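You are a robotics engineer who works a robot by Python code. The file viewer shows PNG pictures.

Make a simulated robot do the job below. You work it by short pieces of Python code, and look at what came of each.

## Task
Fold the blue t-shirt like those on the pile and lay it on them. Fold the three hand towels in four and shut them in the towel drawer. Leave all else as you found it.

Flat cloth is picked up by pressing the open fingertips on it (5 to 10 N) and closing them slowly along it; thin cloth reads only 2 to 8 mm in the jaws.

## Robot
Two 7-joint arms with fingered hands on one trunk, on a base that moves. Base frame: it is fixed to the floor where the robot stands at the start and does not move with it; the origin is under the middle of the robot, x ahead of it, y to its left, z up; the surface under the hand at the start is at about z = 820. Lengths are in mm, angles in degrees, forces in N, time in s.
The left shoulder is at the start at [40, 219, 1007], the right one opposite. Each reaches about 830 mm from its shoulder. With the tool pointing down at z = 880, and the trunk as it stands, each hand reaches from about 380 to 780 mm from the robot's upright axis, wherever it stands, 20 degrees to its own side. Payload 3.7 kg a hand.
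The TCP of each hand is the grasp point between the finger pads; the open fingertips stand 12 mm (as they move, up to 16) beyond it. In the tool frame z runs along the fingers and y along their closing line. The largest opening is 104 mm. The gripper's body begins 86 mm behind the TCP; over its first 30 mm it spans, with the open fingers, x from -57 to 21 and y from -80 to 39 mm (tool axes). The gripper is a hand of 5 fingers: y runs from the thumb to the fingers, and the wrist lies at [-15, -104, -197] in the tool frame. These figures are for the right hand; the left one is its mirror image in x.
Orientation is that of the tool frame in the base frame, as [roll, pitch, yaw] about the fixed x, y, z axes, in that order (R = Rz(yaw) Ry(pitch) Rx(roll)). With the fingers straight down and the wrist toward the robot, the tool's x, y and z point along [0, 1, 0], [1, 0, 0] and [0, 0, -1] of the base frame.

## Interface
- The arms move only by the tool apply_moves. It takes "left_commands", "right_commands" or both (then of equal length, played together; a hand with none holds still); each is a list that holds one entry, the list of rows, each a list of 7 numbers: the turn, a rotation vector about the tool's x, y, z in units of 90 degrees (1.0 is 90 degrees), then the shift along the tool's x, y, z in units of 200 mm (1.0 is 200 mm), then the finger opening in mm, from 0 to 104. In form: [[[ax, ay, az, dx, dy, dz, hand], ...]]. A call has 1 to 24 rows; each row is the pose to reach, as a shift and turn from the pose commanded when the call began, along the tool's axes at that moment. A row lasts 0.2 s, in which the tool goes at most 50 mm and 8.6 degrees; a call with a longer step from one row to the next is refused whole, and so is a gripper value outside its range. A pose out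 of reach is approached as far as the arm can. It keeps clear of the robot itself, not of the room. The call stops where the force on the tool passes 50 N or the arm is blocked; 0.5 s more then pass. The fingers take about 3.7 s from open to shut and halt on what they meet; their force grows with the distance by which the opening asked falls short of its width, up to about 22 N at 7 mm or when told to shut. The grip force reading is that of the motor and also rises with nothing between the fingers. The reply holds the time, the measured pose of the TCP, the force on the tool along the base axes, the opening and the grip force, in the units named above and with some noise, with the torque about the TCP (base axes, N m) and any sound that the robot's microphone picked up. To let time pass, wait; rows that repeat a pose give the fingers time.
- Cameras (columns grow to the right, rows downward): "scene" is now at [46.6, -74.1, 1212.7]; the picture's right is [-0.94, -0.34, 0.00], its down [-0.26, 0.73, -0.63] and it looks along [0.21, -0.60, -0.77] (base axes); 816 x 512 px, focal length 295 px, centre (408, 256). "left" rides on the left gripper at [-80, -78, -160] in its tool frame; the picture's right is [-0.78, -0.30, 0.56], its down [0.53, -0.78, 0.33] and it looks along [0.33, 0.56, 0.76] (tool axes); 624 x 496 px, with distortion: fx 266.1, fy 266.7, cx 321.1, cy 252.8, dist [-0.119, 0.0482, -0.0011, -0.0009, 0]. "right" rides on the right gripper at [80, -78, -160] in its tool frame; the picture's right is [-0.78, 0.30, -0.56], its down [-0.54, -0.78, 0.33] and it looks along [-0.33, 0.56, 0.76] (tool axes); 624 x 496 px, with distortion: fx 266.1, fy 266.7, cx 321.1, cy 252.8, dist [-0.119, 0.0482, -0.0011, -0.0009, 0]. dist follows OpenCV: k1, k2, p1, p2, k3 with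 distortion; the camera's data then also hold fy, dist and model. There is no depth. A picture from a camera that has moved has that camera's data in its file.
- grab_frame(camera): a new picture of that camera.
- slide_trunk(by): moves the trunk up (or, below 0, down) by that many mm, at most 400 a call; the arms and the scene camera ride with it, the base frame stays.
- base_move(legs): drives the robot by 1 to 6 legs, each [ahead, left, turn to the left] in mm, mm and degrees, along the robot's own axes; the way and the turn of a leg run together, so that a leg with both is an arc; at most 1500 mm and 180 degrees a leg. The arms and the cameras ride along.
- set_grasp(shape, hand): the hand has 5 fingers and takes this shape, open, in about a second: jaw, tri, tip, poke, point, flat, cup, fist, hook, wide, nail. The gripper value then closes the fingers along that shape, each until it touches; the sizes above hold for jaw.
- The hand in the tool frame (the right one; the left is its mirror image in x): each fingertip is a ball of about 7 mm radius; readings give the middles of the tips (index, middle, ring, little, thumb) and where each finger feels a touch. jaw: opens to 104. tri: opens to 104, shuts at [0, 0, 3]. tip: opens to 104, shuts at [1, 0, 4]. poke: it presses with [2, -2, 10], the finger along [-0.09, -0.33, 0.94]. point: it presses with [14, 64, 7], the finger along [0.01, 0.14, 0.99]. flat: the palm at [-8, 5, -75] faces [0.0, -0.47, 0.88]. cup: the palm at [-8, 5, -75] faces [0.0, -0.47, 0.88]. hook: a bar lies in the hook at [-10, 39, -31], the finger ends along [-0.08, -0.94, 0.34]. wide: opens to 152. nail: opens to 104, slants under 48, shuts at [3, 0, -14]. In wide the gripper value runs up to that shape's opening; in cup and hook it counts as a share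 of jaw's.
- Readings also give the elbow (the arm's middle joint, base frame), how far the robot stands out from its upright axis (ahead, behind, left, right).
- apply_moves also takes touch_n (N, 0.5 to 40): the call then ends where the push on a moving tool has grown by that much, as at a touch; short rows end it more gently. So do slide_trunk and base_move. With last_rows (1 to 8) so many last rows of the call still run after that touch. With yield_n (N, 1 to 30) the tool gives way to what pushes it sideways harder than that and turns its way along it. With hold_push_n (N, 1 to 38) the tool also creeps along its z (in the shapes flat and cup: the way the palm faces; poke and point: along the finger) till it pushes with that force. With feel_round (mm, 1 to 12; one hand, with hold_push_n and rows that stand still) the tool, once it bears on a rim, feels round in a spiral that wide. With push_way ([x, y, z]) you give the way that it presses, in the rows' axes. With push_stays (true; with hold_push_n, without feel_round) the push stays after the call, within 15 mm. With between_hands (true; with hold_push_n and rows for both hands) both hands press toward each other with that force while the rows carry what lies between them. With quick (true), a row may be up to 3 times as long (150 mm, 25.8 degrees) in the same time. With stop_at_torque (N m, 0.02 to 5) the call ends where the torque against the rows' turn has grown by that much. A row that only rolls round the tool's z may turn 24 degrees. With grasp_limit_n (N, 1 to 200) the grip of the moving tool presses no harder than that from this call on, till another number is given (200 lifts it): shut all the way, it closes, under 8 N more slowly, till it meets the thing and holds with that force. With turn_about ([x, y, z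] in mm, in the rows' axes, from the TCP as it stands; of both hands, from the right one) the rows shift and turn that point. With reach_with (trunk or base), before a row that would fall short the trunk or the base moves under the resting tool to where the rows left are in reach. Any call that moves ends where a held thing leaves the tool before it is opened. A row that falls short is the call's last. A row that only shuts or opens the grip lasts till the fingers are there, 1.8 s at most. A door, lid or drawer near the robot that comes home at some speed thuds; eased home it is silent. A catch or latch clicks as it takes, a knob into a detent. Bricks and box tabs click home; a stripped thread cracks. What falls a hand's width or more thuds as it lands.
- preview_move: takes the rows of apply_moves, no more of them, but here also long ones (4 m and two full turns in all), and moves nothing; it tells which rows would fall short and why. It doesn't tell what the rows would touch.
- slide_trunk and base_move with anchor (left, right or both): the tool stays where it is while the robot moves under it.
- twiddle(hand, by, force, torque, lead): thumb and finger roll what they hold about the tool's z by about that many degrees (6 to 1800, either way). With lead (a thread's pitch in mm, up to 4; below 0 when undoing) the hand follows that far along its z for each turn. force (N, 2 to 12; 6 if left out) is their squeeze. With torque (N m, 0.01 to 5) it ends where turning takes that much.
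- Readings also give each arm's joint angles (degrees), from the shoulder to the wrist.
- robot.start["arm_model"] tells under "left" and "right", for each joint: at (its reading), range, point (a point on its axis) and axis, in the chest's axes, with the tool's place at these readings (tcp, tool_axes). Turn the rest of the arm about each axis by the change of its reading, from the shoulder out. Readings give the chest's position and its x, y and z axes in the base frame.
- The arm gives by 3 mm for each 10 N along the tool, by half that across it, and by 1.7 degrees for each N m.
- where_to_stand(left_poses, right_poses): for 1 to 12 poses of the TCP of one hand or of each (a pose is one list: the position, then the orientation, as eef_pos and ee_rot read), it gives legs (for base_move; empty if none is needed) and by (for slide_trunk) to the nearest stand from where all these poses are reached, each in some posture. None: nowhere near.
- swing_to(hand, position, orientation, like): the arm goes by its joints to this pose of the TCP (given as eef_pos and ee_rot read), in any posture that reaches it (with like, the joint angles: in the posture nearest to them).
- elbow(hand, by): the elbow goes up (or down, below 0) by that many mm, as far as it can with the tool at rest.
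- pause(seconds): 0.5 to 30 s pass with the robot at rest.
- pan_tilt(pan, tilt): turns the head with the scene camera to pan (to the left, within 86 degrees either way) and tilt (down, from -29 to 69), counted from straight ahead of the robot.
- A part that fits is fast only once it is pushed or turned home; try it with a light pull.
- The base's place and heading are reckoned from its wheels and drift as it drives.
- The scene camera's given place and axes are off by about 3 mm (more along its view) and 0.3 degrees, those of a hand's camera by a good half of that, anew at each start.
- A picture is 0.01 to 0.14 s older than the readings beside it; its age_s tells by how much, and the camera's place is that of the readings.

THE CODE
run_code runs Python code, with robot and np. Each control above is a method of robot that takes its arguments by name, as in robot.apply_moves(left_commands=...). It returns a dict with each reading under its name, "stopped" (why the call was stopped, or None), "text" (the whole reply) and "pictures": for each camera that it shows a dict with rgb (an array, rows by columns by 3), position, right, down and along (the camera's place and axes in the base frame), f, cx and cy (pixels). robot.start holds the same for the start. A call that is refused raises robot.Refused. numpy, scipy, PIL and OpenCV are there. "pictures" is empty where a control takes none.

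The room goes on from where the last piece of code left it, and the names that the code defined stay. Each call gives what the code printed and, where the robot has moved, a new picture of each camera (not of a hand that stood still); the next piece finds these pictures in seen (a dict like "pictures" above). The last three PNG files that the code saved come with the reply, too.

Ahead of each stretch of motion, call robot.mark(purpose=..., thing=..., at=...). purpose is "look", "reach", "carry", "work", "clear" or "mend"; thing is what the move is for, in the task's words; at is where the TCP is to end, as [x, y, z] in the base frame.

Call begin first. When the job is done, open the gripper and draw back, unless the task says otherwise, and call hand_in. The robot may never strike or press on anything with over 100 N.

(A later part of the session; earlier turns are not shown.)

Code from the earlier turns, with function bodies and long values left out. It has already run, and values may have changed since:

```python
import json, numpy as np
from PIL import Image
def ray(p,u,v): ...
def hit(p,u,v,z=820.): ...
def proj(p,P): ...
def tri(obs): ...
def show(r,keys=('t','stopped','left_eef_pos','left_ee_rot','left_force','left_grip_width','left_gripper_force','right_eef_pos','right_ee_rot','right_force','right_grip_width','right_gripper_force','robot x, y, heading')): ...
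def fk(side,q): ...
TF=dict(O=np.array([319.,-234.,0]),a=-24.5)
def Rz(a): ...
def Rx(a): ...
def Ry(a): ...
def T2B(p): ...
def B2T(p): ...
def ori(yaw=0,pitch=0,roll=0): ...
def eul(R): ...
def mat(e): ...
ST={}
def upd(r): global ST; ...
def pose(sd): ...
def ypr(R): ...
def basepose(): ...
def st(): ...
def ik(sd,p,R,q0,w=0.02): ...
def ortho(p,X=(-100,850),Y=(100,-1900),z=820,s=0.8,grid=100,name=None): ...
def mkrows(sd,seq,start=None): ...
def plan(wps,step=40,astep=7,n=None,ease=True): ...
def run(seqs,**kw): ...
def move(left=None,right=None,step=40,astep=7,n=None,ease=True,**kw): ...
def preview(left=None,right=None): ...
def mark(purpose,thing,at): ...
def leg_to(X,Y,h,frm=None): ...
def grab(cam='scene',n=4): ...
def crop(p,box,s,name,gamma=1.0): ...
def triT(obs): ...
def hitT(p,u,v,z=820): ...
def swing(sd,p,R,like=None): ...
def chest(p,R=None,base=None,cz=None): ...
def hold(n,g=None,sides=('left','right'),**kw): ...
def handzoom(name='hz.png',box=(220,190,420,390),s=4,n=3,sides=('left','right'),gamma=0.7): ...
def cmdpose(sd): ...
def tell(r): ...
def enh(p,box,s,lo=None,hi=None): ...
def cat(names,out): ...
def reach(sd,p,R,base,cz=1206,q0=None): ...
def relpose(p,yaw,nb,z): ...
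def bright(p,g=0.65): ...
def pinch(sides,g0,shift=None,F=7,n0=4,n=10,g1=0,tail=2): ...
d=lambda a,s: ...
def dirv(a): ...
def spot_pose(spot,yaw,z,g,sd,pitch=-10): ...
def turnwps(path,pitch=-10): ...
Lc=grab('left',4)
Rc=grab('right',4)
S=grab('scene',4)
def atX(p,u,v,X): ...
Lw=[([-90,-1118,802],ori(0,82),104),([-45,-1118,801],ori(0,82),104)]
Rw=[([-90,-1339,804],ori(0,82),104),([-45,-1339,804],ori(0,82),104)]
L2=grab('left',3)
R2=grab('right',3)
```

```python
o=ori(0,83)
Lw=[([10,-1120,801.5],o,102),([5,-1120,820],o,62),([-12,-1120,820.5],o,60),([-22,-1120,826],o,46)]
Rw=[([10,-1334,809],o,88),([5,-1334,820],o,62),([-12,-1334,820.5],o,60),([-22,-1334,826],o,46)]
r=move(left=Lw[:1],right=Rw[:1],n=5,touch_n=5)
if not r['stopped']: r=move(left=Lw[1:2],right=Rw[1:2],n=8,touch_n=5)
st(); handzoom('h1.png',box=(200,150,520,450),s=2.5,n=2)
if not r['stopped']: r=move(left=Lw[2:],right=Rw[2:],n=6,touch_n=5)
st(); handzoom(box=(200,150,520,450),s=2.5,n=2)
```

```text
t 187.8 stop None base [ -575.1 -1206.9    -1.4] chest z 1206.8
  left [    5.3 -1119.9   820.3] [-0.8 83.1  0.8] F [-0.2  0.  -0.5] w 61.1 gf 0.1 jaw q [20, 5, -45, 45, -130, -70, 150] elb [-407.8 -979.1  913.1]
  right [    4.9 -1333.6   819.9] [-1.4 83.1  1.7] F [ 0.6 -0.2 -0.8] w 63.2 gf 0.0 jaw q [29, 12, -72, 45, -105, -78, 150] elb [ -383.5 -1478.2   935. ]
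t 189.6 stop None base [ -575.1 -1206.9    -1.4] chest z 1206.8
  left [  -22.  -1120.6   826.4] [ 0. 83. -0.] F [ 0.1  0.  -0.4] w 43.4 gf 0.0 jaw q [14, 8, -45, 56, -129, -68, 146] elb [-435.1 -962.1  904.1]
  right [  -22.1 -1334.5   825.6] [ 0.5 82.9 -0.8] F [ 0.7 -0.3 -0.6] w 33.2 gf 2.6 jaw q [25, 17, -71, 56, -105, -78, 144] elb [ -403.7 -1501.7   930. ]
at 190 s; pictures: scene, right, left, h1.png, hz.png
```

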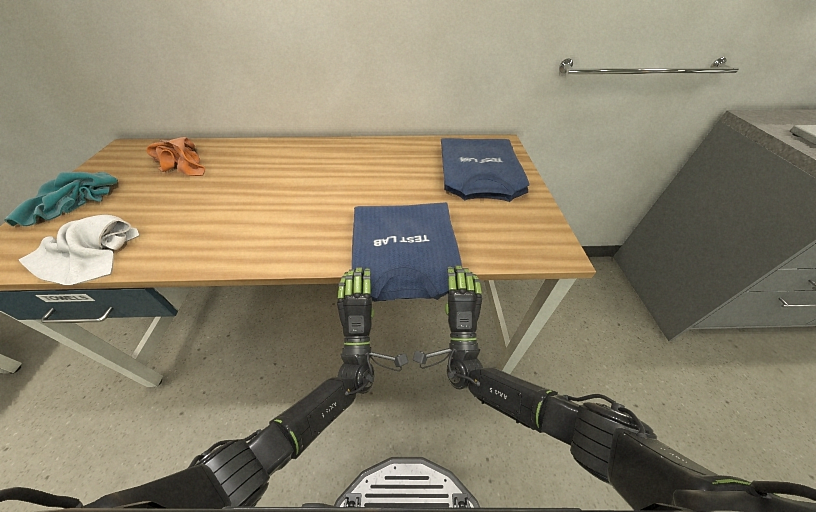

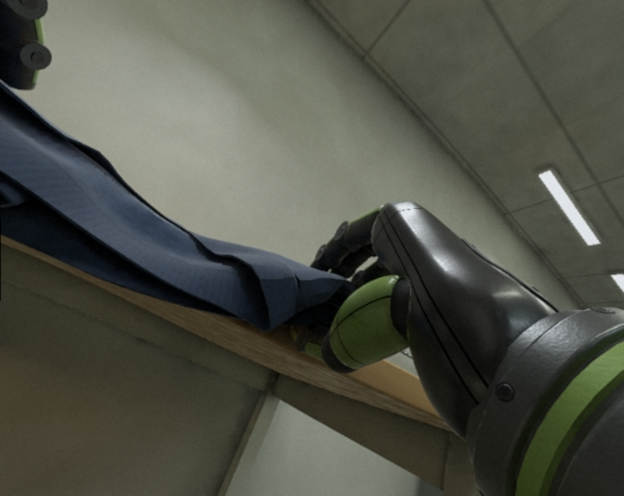

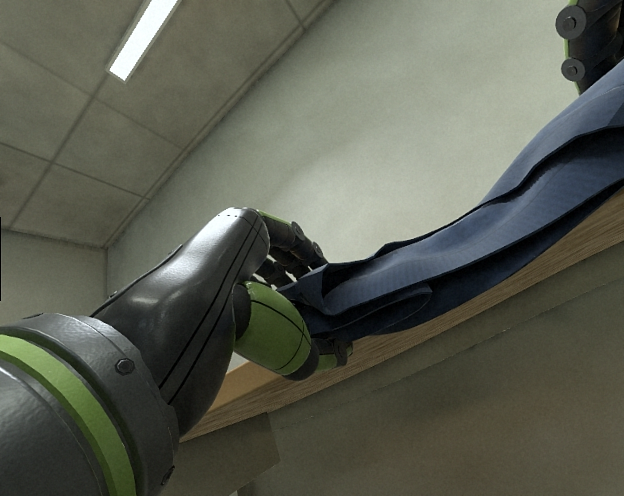

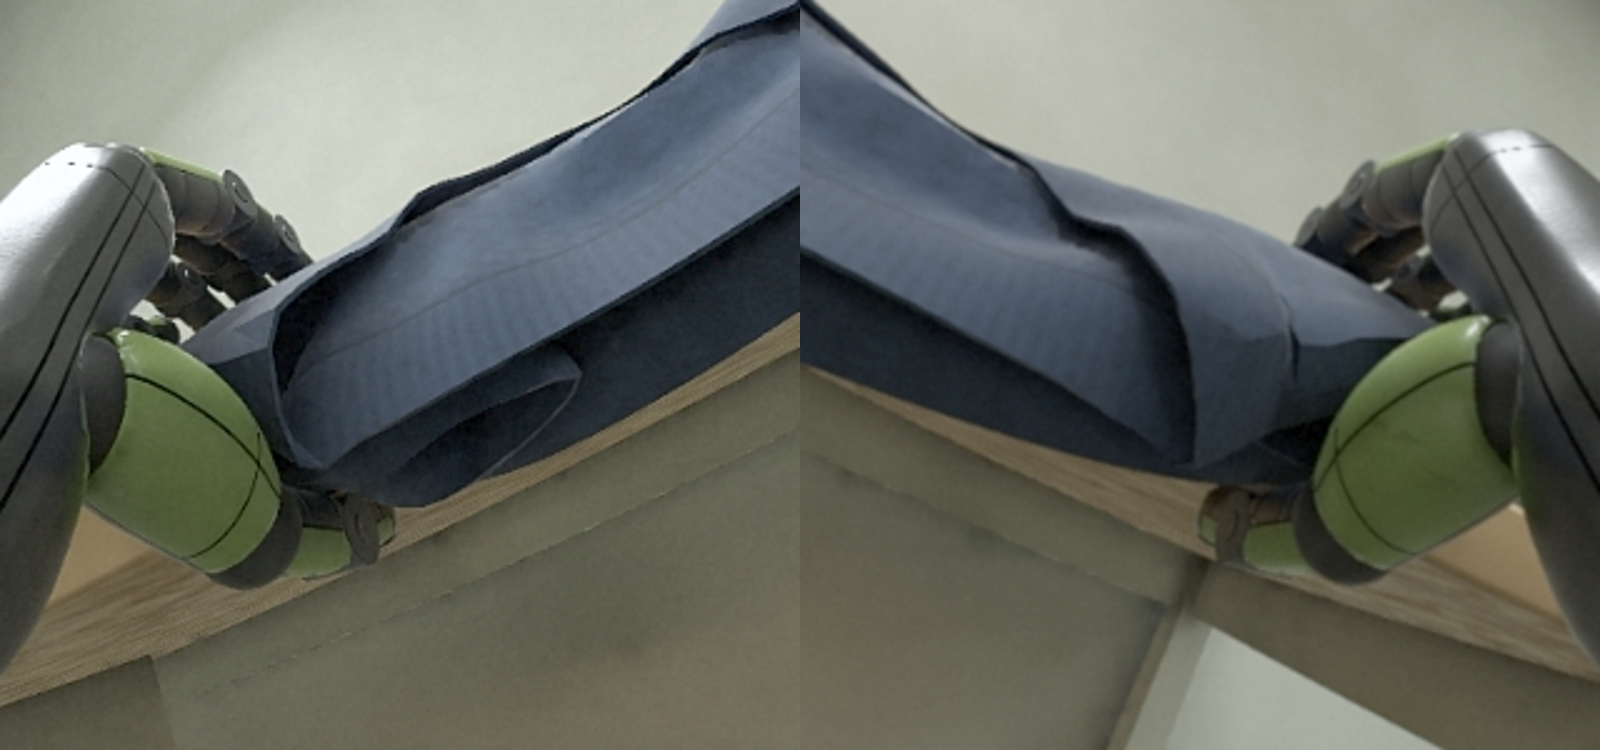

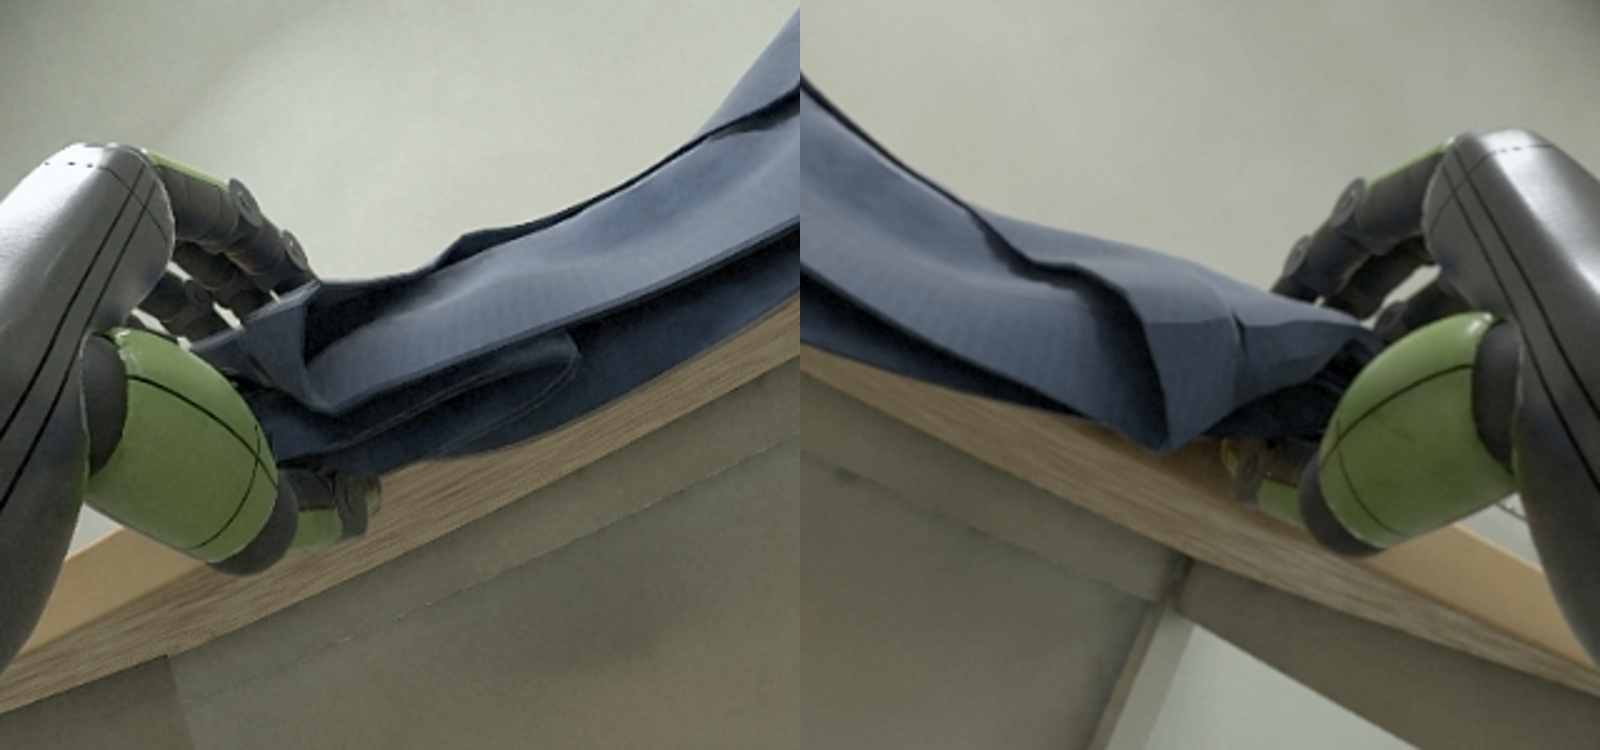

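```python
r=move(left=[([-22,-1120,828],o,0)],right=[([-21,-1334,828],o,0)],n=9)
r=hold(1); st(); print(ST['left_fingertips'],ST['right_fingertips'])
mark('carry','blue t-shirt',[360,-1385,868])
r=move(left=[([-18,-1120,890],ori(0,72),0)],right=[([-17,-1334,890],ori(0,72),0)],n=5); st()
handzoom(box=(150,100,624,496),s=1.7,n=2)
```

```text
t 194.3 stop None base [ -575.1 -1206.9    -1.4] chest z 1206.9
  left [  -22.4 -1120.    828.2] [-1.6 82.7  1.6] F [-0.3  0.3  2.1] w 9.3 gf 22.0 jaw q [14, 8, -45, 57, -129, -67, 145] elb [-437.4 -959.9  903.9]
  right [  -20.7 -1333.6   828.2] [ 1.1 82.9 -0.8] F [ 0.4 -0.1 -0.3] w 9.9 gf 21.5 jaw q [25, 17, -71, 56, -105, -77, 144] elb [ -402.7 -1503.4   931. ]
[[-5.8, 14.2, 3.9], [10.9, 12.3, 3.8], [28.0, 8.5, 1.3], [42.9, 8.6, -12.2], [-2.0, -5.3, -0.2]] [[7.3, 14.4, 3.9], [-10.9, 12.1, 3.9], [-28.0, 7.9, 0.8], [-43.5, 8.9, -11.5], [1.8, -7.1, 1.6]]
t 195.9 stop None base [ -575.1 -1206.9    -1.4] chest z 1206.8
  left [  -18.1 -1120.3   889.8] [ 0.5 72.  -0.6] F [-0.  -0.1 -0.4] w 8.4 gf 22.0 jaw q [6, 11, -35, 87, -113, -42, 121] elb [-478.3 -940.   897.1]
  right [  -17.  -1333.9   889.7] [-0.1 72.3 -0. ] F [ 0.5 -0.2 -1.1] w 6.8 gf 21.9 jaw q [23, 27, -64, 86, -89, -61, 121] elb [ -420.6 -1558.8   943.7]
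at 197 s; pictures: scene, right, left, hz.png
```

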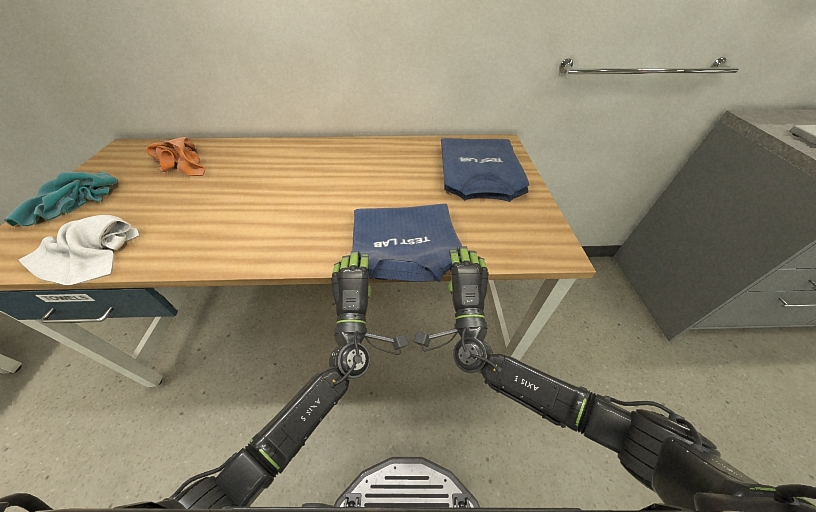

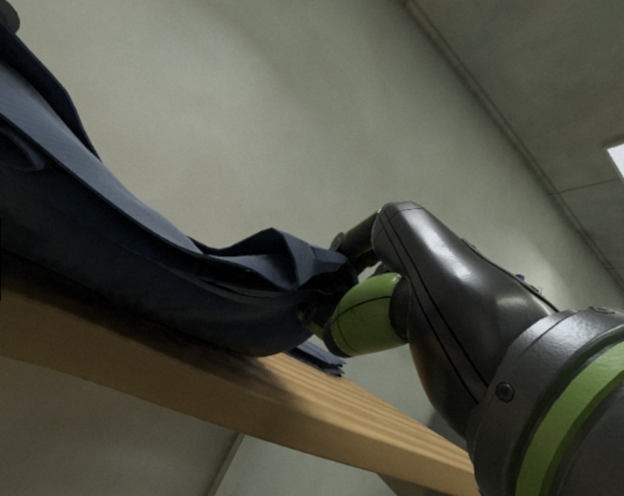

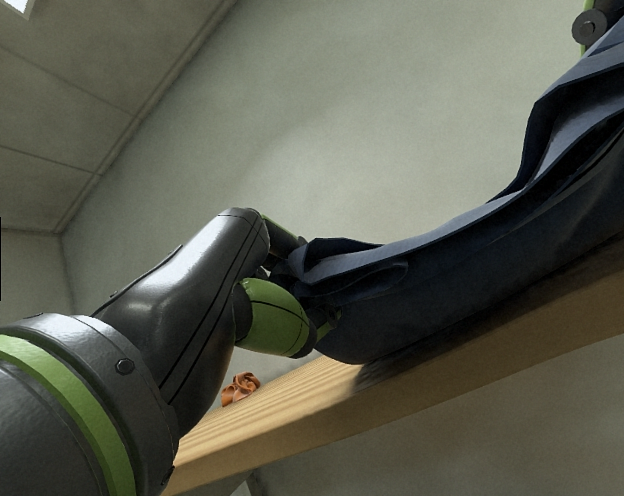

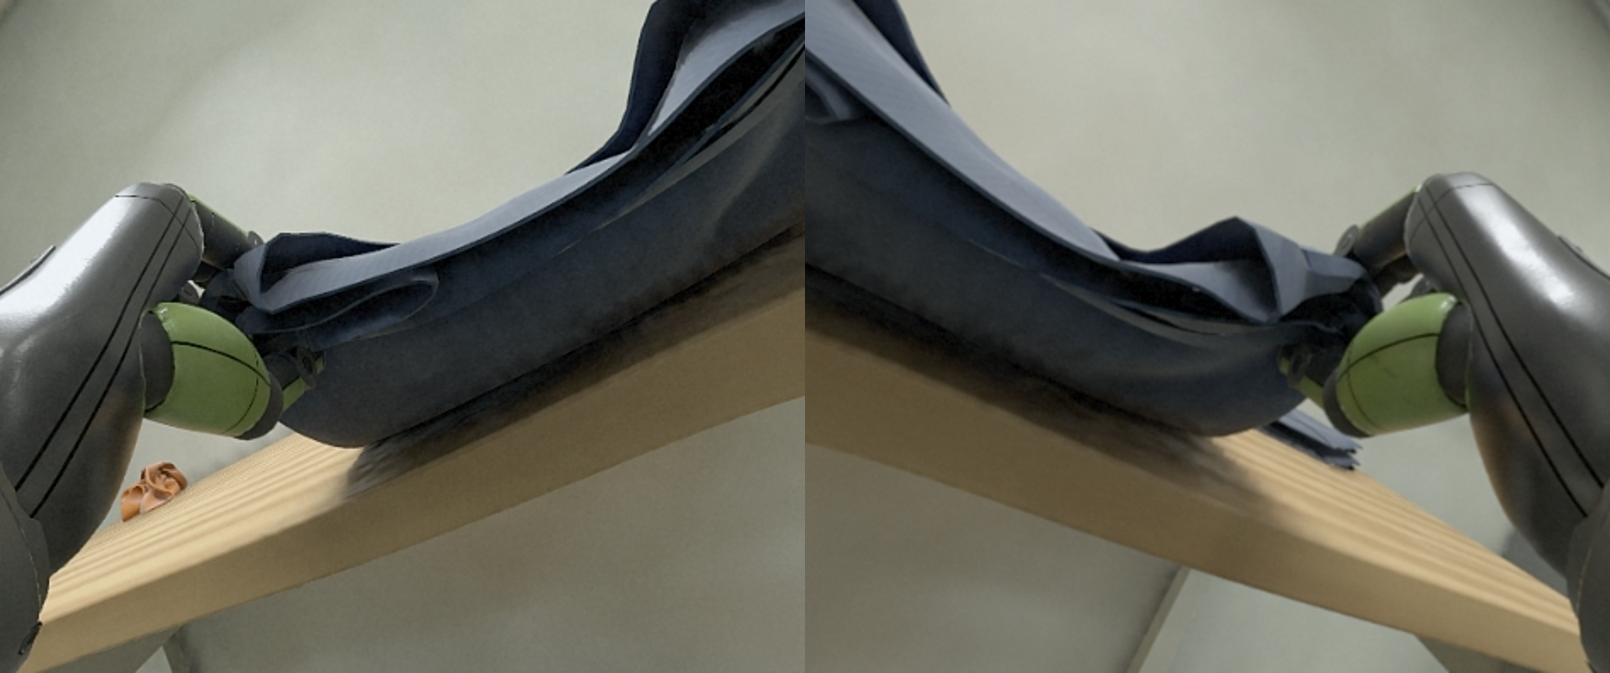

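```python
S=grab('scene',3)
for uv in [(442,139.5),(511,139.5),(529,182),(444,182)]: print(hitT(S,*uv,850))
def pair(C,th,z,pitch,half=107,g=0):
    c=np.array(C,float); n=dirv(th+90)
    return ([*(c+half*n),z],ori(th,pitch),g),([*(c-half*n),z],ori(th,pitch),g)
def pairs(L):
    P=[pair(*a) for a in L]; return [p[0] for p in P],[p[1] for p in P]
Lw,Rw=pairs([((15,-1225),0,980,64),((70,-1220),1,1075,58),((120,-1216),3,1150,56),((150,-1212),4,1205,56)])
sq=plan({'left':Lw,'right':Rw},step=28)
r=robot.preview_move(left_commands=[mkrows('left',sq['left'])],right_commands=[mkrows('right',sq['right'])]); print(r['text'][:300])
if r['text'].startswith('every row'):
    r=run(sq); st()
```

```text
[  661.3 -1377.    850. ]
[  653.2 -1653.    850. ]
[  358.1 -1635.6   850. ]
[  366.3 -1352.4   850. ]
every row is in reach
left fingertips at the last pose, as now bent (base frame): [[-1.0, -1308.0, 1214.0], [3.0, -1290.0, 1212.0], [4.0, -1273.0, 1211.0], [-1.0, -1257.0, 1218.0], [-13.0, -1300.0, 1200.0]]
right fingertips at the last pose, as now bent (base frame): [[-71.0, -1498.0, 1214.0], [-79.
t 202.0 stop None base [ -575.1 -1206.9    -1.4] chest z 1206.5
  left [  142.3 -1104.6  1204.9] [ 3.5 56.   0.7] F [-0.  -0.1 -1.2] w 6.2 gf 21.8 jaw q [58, 13, -36, 90, -18, -60, 46] elb [-250.4 -936.  1058.1]
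  right [  158.2 -1318.6  1205.1] [ 4.  55.8 -0.2] F [ 0.5  0.2 -1.1] w 6.2 gf 22.1 jaw q [70, 23, -54, 84, -4, -49, 60] elb [ -256.9 -1541.2  1118.9]
at 202 s; pictures: scene, right, left
```

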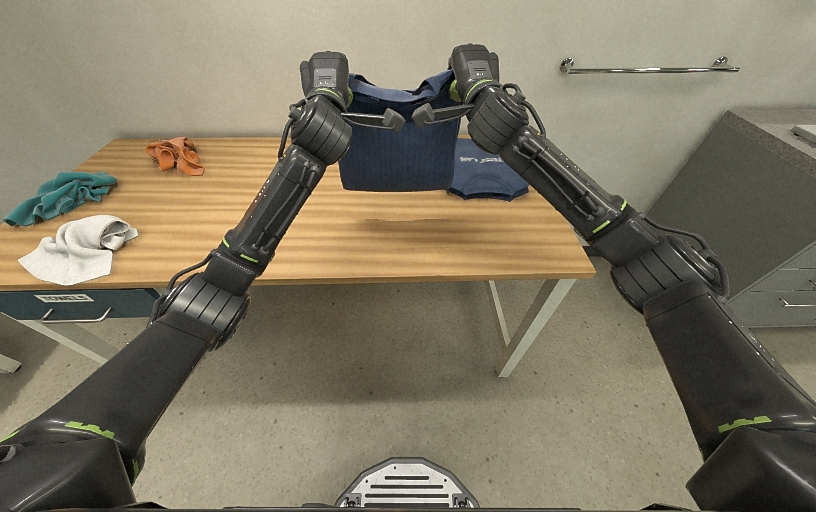

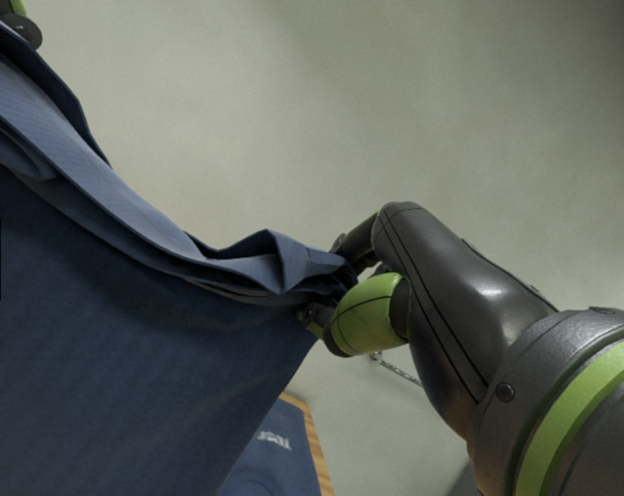

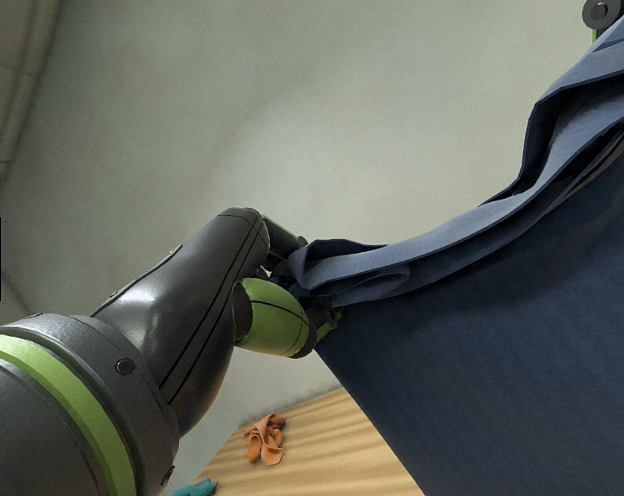

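```python
S=seen['scene']
print(atX(S,343,190,160),atX(S,450,190,175))
r=upd(robot.base_move(legs=[leg_to(-172,-1362,-10)])); tell(r); st()
S=grab('scene',3);ortho(S,X=(-100,800),Y=(-1100,-1800),z=850,s=1.3,name='o.png');
```

```text
[  160.  -1061.6   970.6] [  175.  -1337.2   954.2]
t 206.0 stop None base [ -168.2 -1365.6   -10.2] chest z 1206.8
  left [  555.5 -1373.4  1204.8] [-5.2 56.   0.7] F [-0.2 -0.3 -1. ] w 6.2 gf 21.5 jaw q [58, 13, -36, 90, -18, -60, 46] elb [  192.7 -1146.4  1058.1]
  right [  537.9 -1586.7  1204.9] [-4.7 55.8 -0.2] F [ 0.3  0.  -1.2] w 6.2 gf 21.5 jaw q [70, 23, -54, 85, -4, -49, 60] elb [   94.5 -1743.7  1119. ]
at 207 s; pictures: scene, right, left, o.png
```

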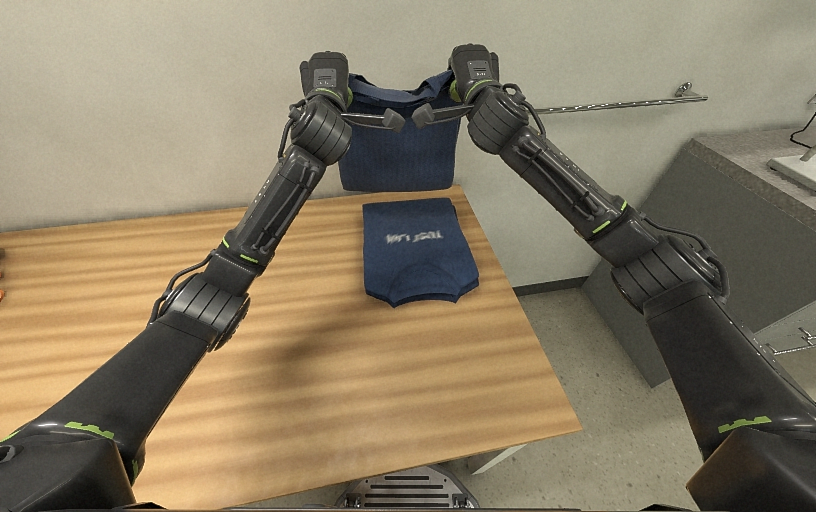

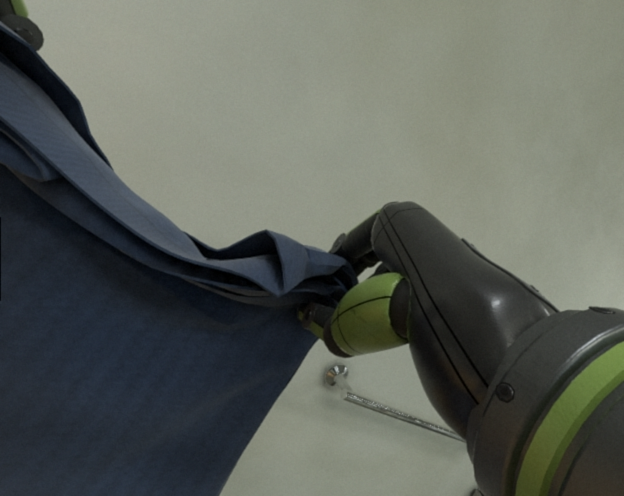

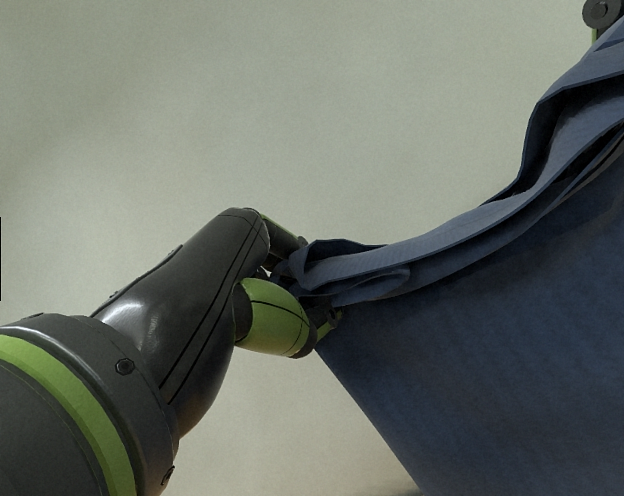

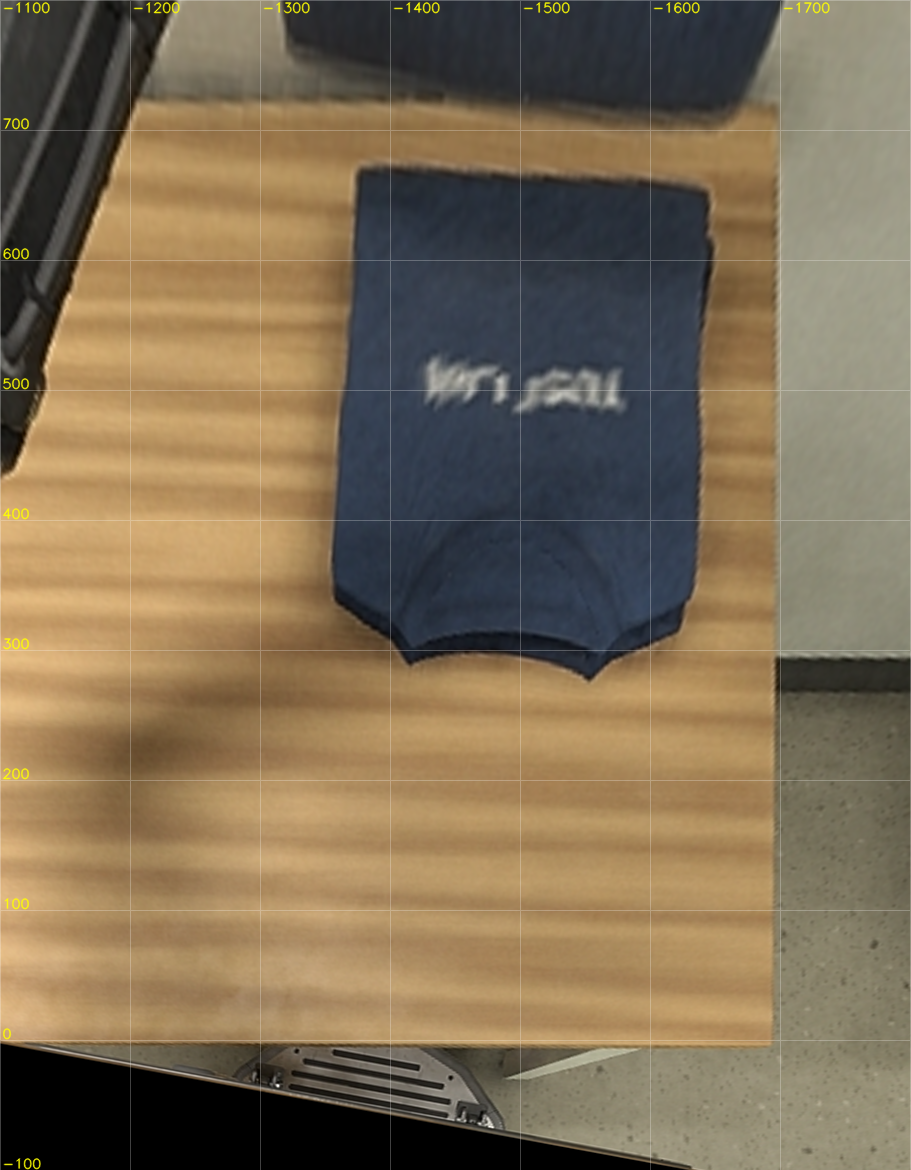

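```python
Lw,Rw=pairs([((605,-1510),-5,1180,58),((634,-1520),-5,1135,58),((622,-1519),-5,1103,57),((560,-1515),-5.5,1058,54),((490,-1511),-6,1000,50),((430,-1507),-6,945,46)])
sq=plan({'left':Lw,'right':Rw},step=20)
r=robot.preview_move(left_commands=[mkrows('left',sq['left'])],right_commands=[mkrows('right',sq['right'])]); print(len(sq['left']),r['text'][:300])
if r['text'].startswith('every row'):
    r=run(sq); st()
    S=grab('scene',3);ortho(S,X=(100,800),Y=(-1200,-1800),z=868,s=1.6,name='o.png');
```

```text
22 every row is in reach
left fingertips at the last pose, as now bent (base frame): [[147.0, -1703.0, 951.0], [154.0, -1686.0, 950.0], [158.0, -1669.0, 949.0], [157.0, -1653.0, 958.0], [135.0, -1692.0, 941.0]]
right fingertips at the last pose, as now bent (base frame): [[44.0, -1879.0, 951.0], [35.0,
t 211.8 stop None base [ -168.2 -1365.6   -10.2] chest z 1206.7
  left [  441.1 -1400.5   945. ] [-6.1 46.1  0.1] F [ 0.4  0.2 -0.6] w 6.2 gf 22.4 jaw q [25, 12, -43, 99, -41, -57, 62] elb [   66.2 -1129.1   931. ]
  right [  418.2 -1613.7   945.3] [-6.  46.1 -0. ] F [ 0.6 -0.1 -0.6] w 6.5 gf 22.1 jaw q [33, 33, -50, 101, -27, -46, 73] elb [  -37.9 -1773.4   985. ]
at 212 s; pictures: scene, right, left, o.png
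```

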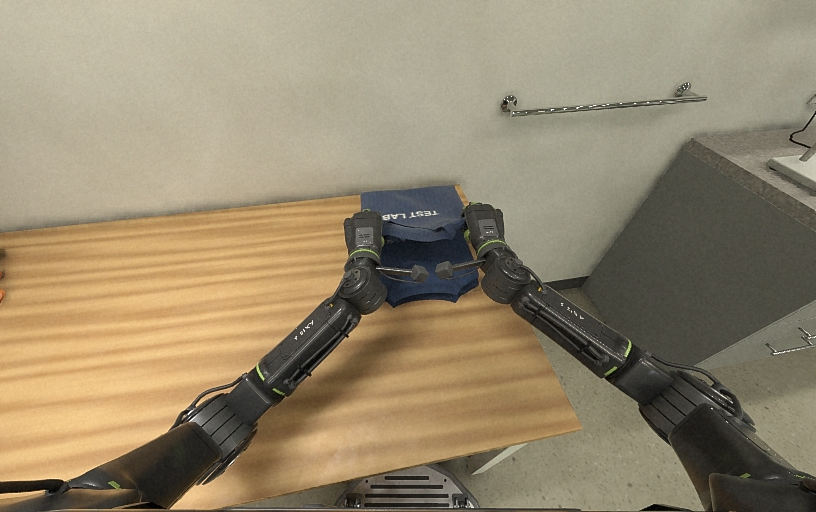

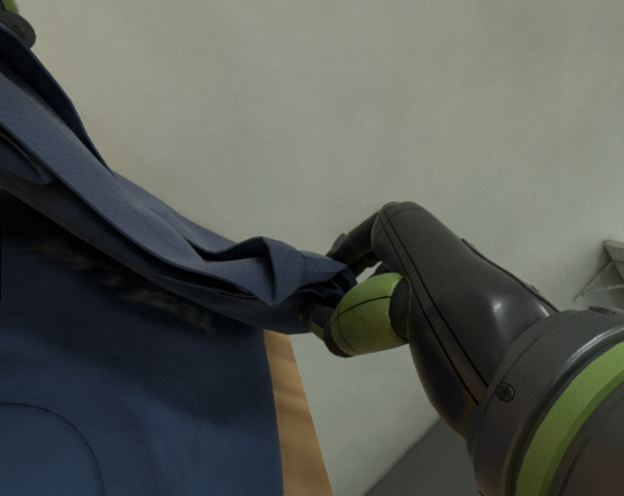

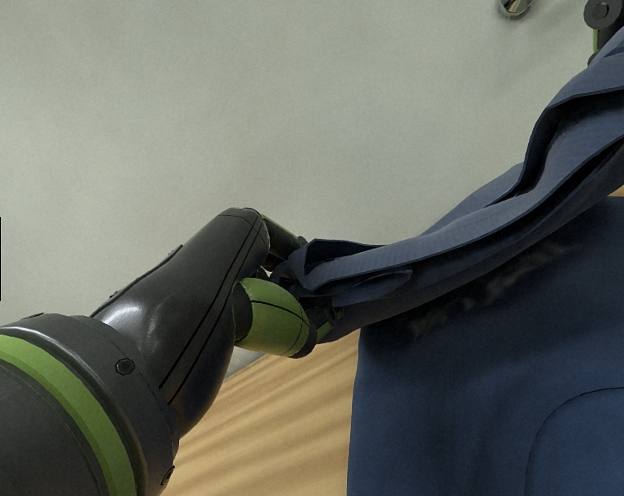

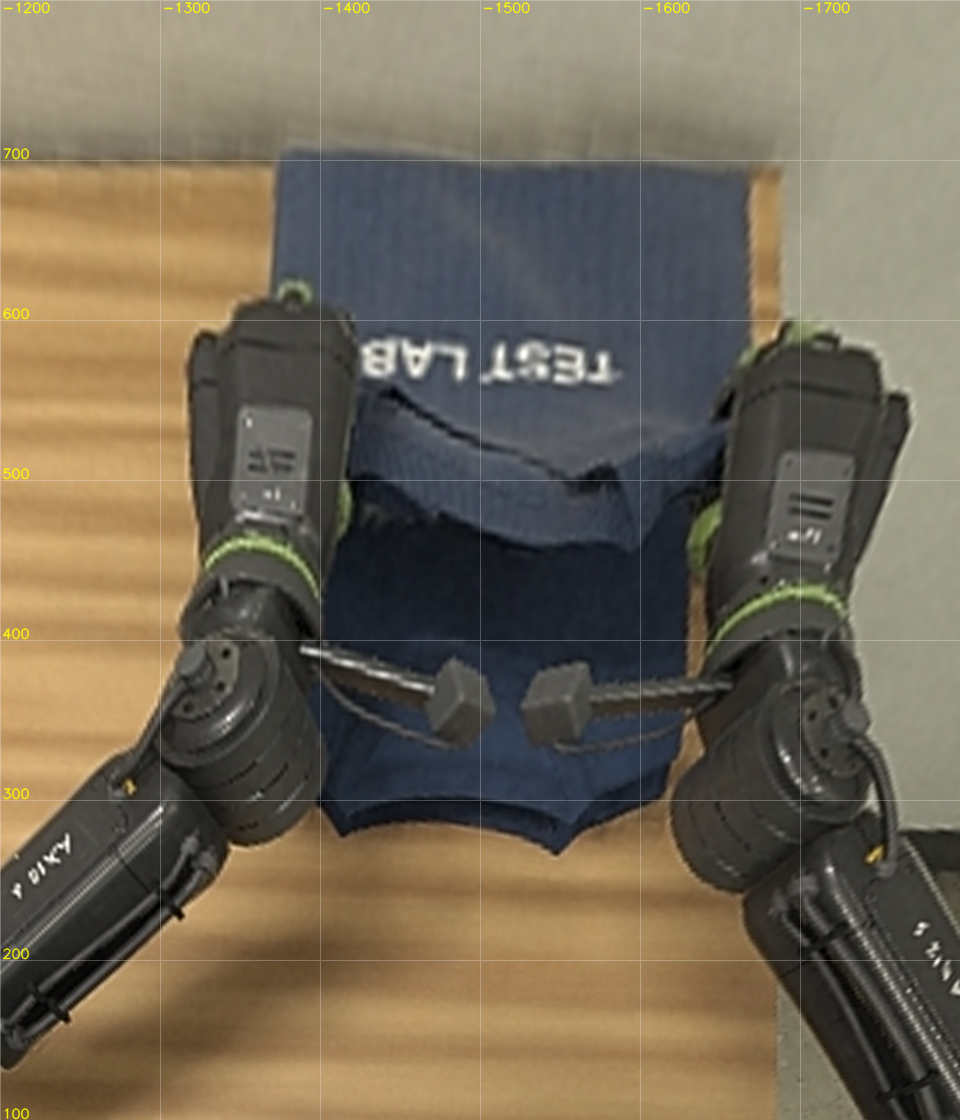

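```python
r=upd(robot.elbow(hand='left',by=80)); tell(r)
Lw,Rw=pairs([((392,-1504),-6,908,43),((366,-1502),-6,884,40)])
r=move(left=Lw,right=Rw,step=15); st()
S=grab('scene',3);ortho(S,X=(100,800),Y=(-1200,-1800),z=868,s=1.6,name='o.png');
```

```text
t 215.3 stop None base [ -168.2 -1365.6   -10.2] chest z 1206.6
  left [  377.7 -1396.5   885. ] [-5.9 39.9 -0.4] F [ 0.8 -0.3  0.7] w 6.2 gf 21.7 jaw q [41, 26, -77, 104, -32, -78, 88] elb [  125.6 -1069.    987.9]
  right [  355.2 -1607.9   883.7] [-6.1 40.   0.1] F [ 1.1  0.1 -0.1] w 6.5 gf 21.7 jaw q [24, 37, -52, 108, -30, -49, 76] elb [  -83.5 -1784.4   972.1]
at 215 s; pictures: scene, right, left, o.png
```

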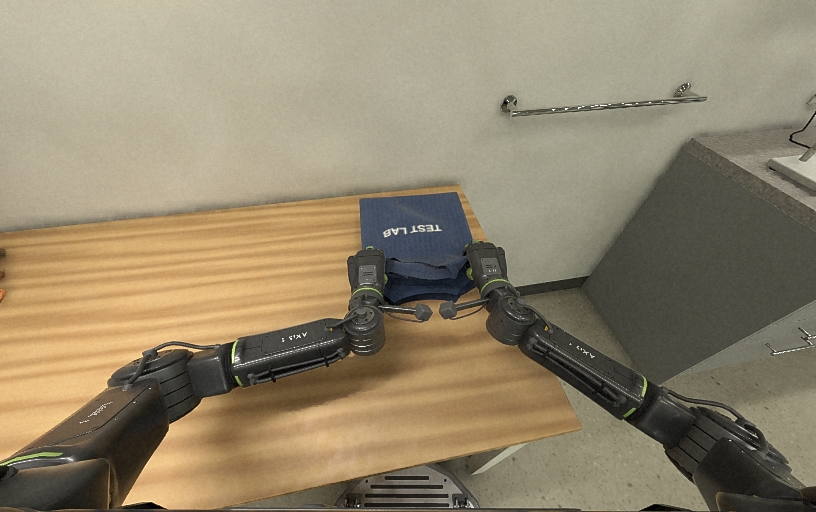

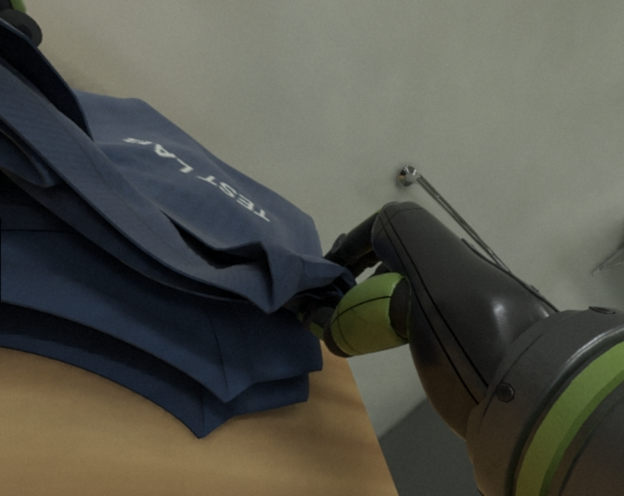

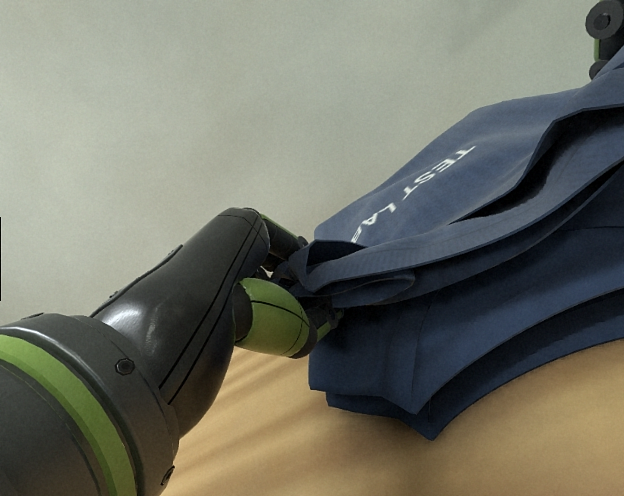

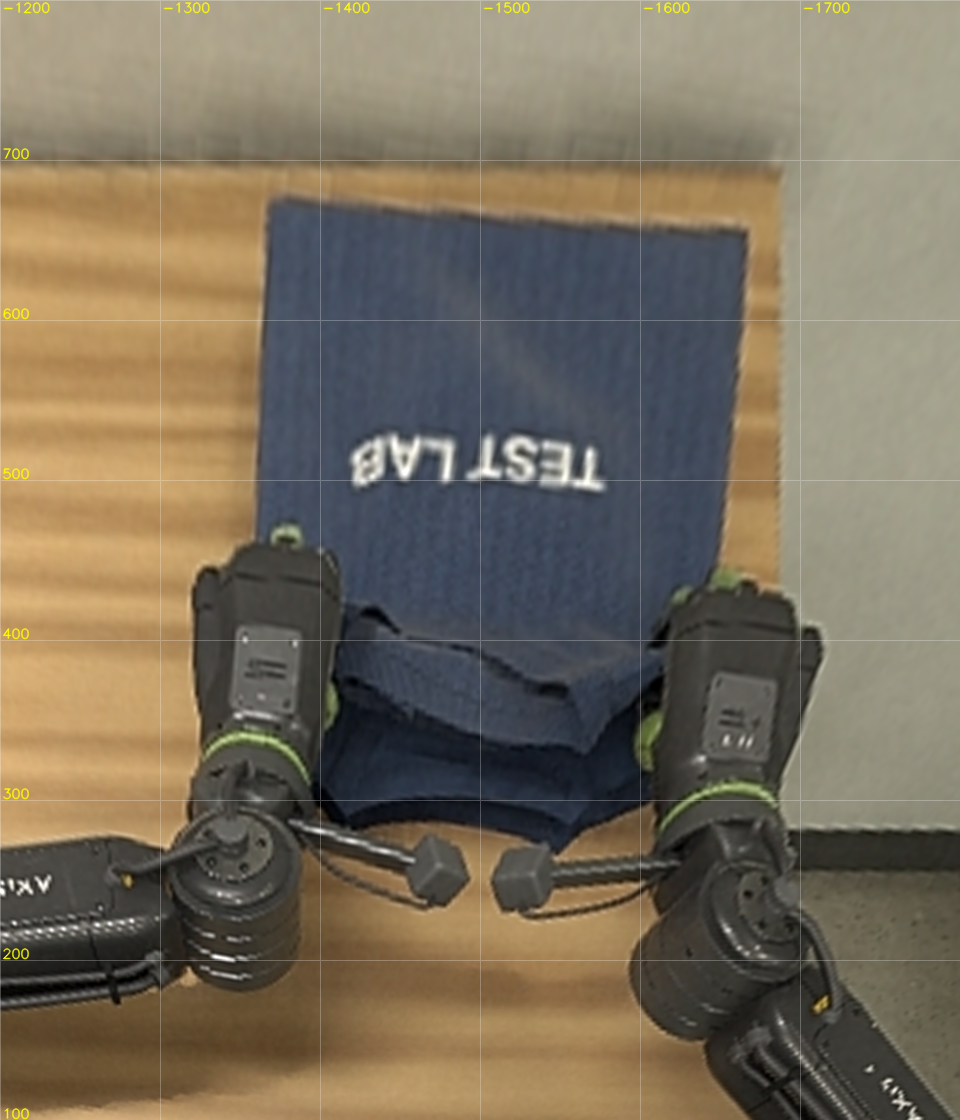

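```python
mark('clear','blue t-shirt',[240,-1380,940])
Lw,Rw=pairs([((360,-1500),-5.5,883,40,107,0),((366,-1500),-5.5,891,40,107,28)])
r=move(left=Lw,right=Rw,n=8)
Lw,Rw=pairs([((325,-1496),-5.5,893,40,109,34),((275,-1492),-5.5,897,38,112,36),((235,-1488),-5,945,25,125,40)])
r=move(left=Lw,right=Rw,step=18); st()
Lc=grab('left',3);Rc=grab('right',3)
S=grab('scene',3);ortho(S,X=(100,800),Y=(-1200,-1800),z=868,s=1.6,name='o.png');
```

```text
t 220.0 stop None base [ -168.2 -1365.6   -10.2] chest z 1206.4
  left [  244.8 -1363.8   945.3] [-5.4 25.3  0.2] F [-0.3 -0.  -0.3] w 40.3 gf 0.1 jaw q [37, 28, -73, 136, -18, -106, 72] elb [  112.5 -1059.9   979. ]
  right [  223.6 -1612.5   944.9] [-5.2 25.2  0. ] F [ 0.3 -0.1 -0.2] w 40.0 gf 0.1 jaw q [22, 53, -48, 140, -2, -73, 64] elb [ -126.1 -1843.2  1023.9]
at 220 s; pictures: scene, right, left, o.png
```

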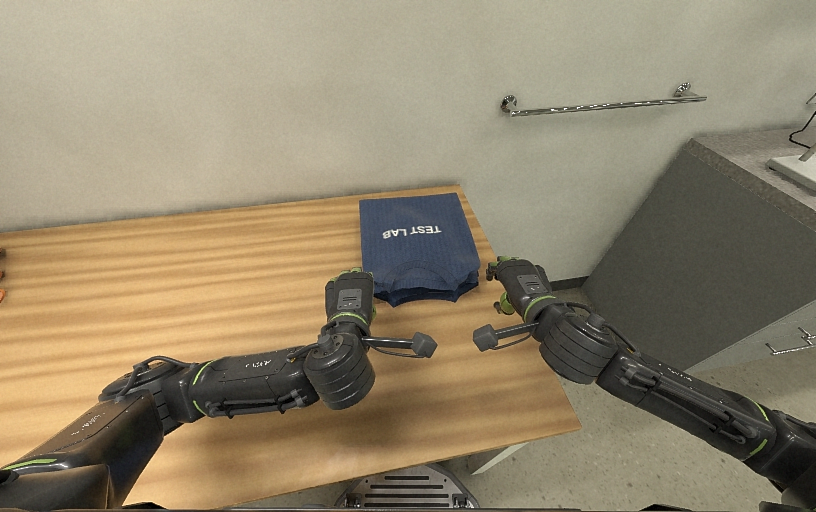

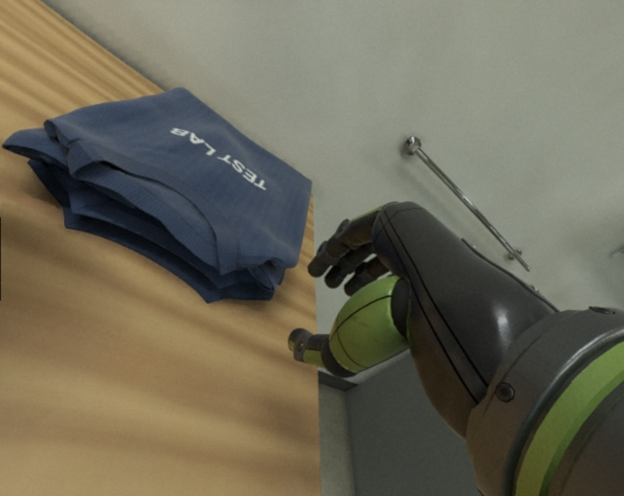

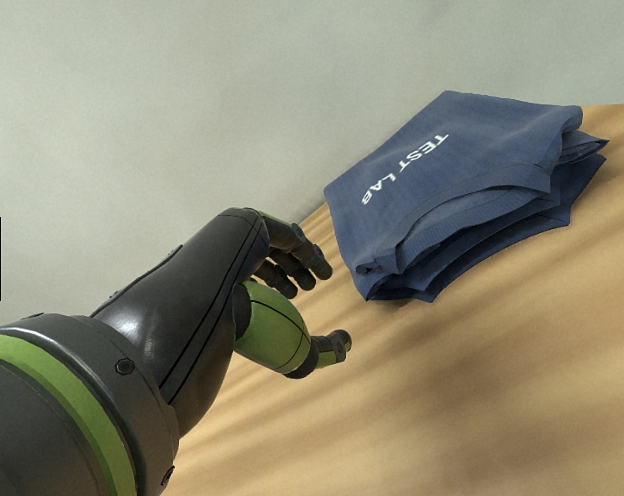

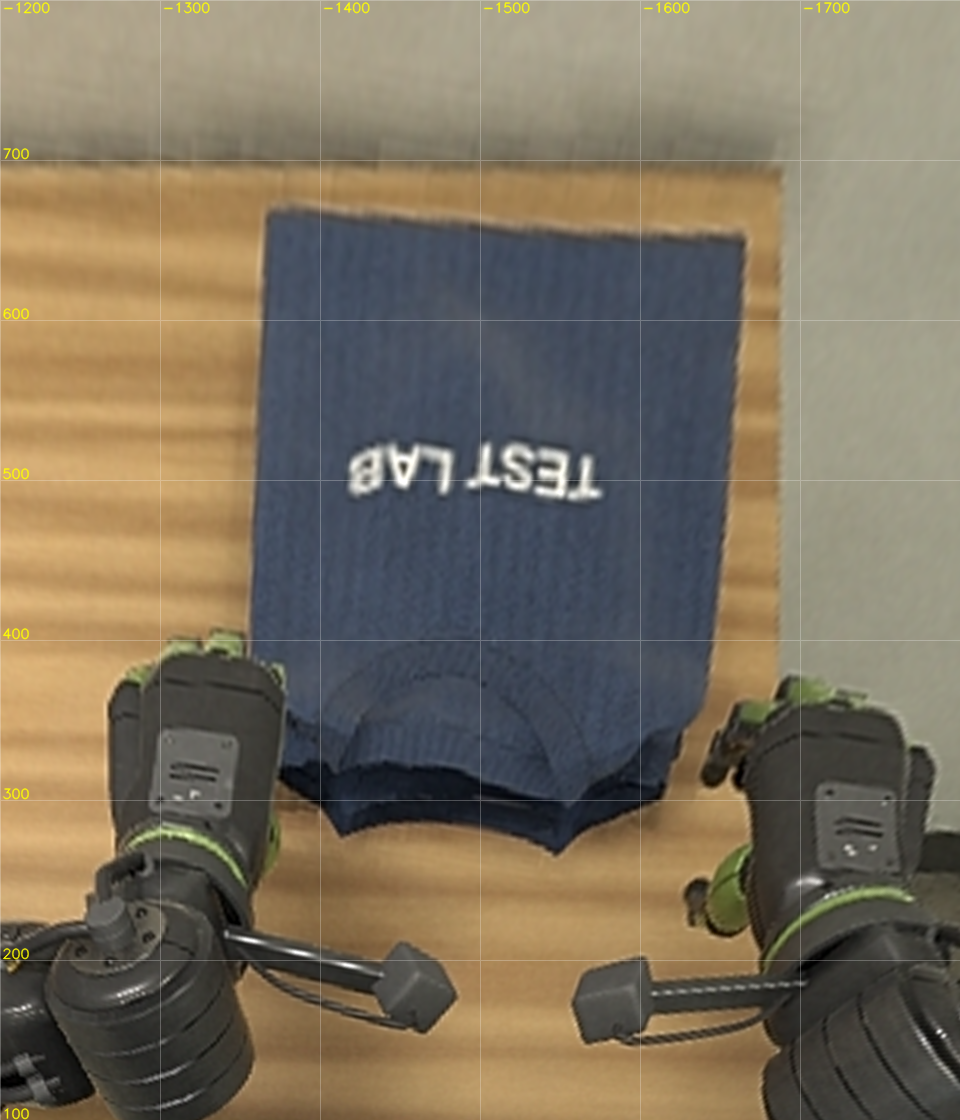

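```python
Image.fromarray(np.hstack([enh(bright(Lc,0.8),(315,75,624,320),2.7),enh(bright(Rc,0.8),(0,70,325,315),2.7)])).save('a.png')
print('farL',triT([(Lc,325,188),(Rc,181,87)]),'farR',triT([(Lc,445,91),(Rc,311,181)]))
print('tipR',triT([(Lc,550,194),(Rc,221,274)]),'tipL',triT([(Lc,401,274),(Rc,70,174)]),'pile tipR',triT([(Lc,568,225),(Rc,208,303)]))
```

```text
farL (array([  580.1, -1383. ,   904.8]), array([2.6, 2.6])) farR (array([  582.1, -1646.2,   903.6]), array([1.6, 1.6]))
tipR (array([  285.6, -1557.8,   869.7]), array([0.5, 0.5])) tipL (array([  296.7, -1415.1,   881.9]), array([0.8, 0.8])) pile tipR (array([  284.1, -1564.5,   825.5]), array([0.9, 0.9]))
at 220 s; pictures: a.png
```

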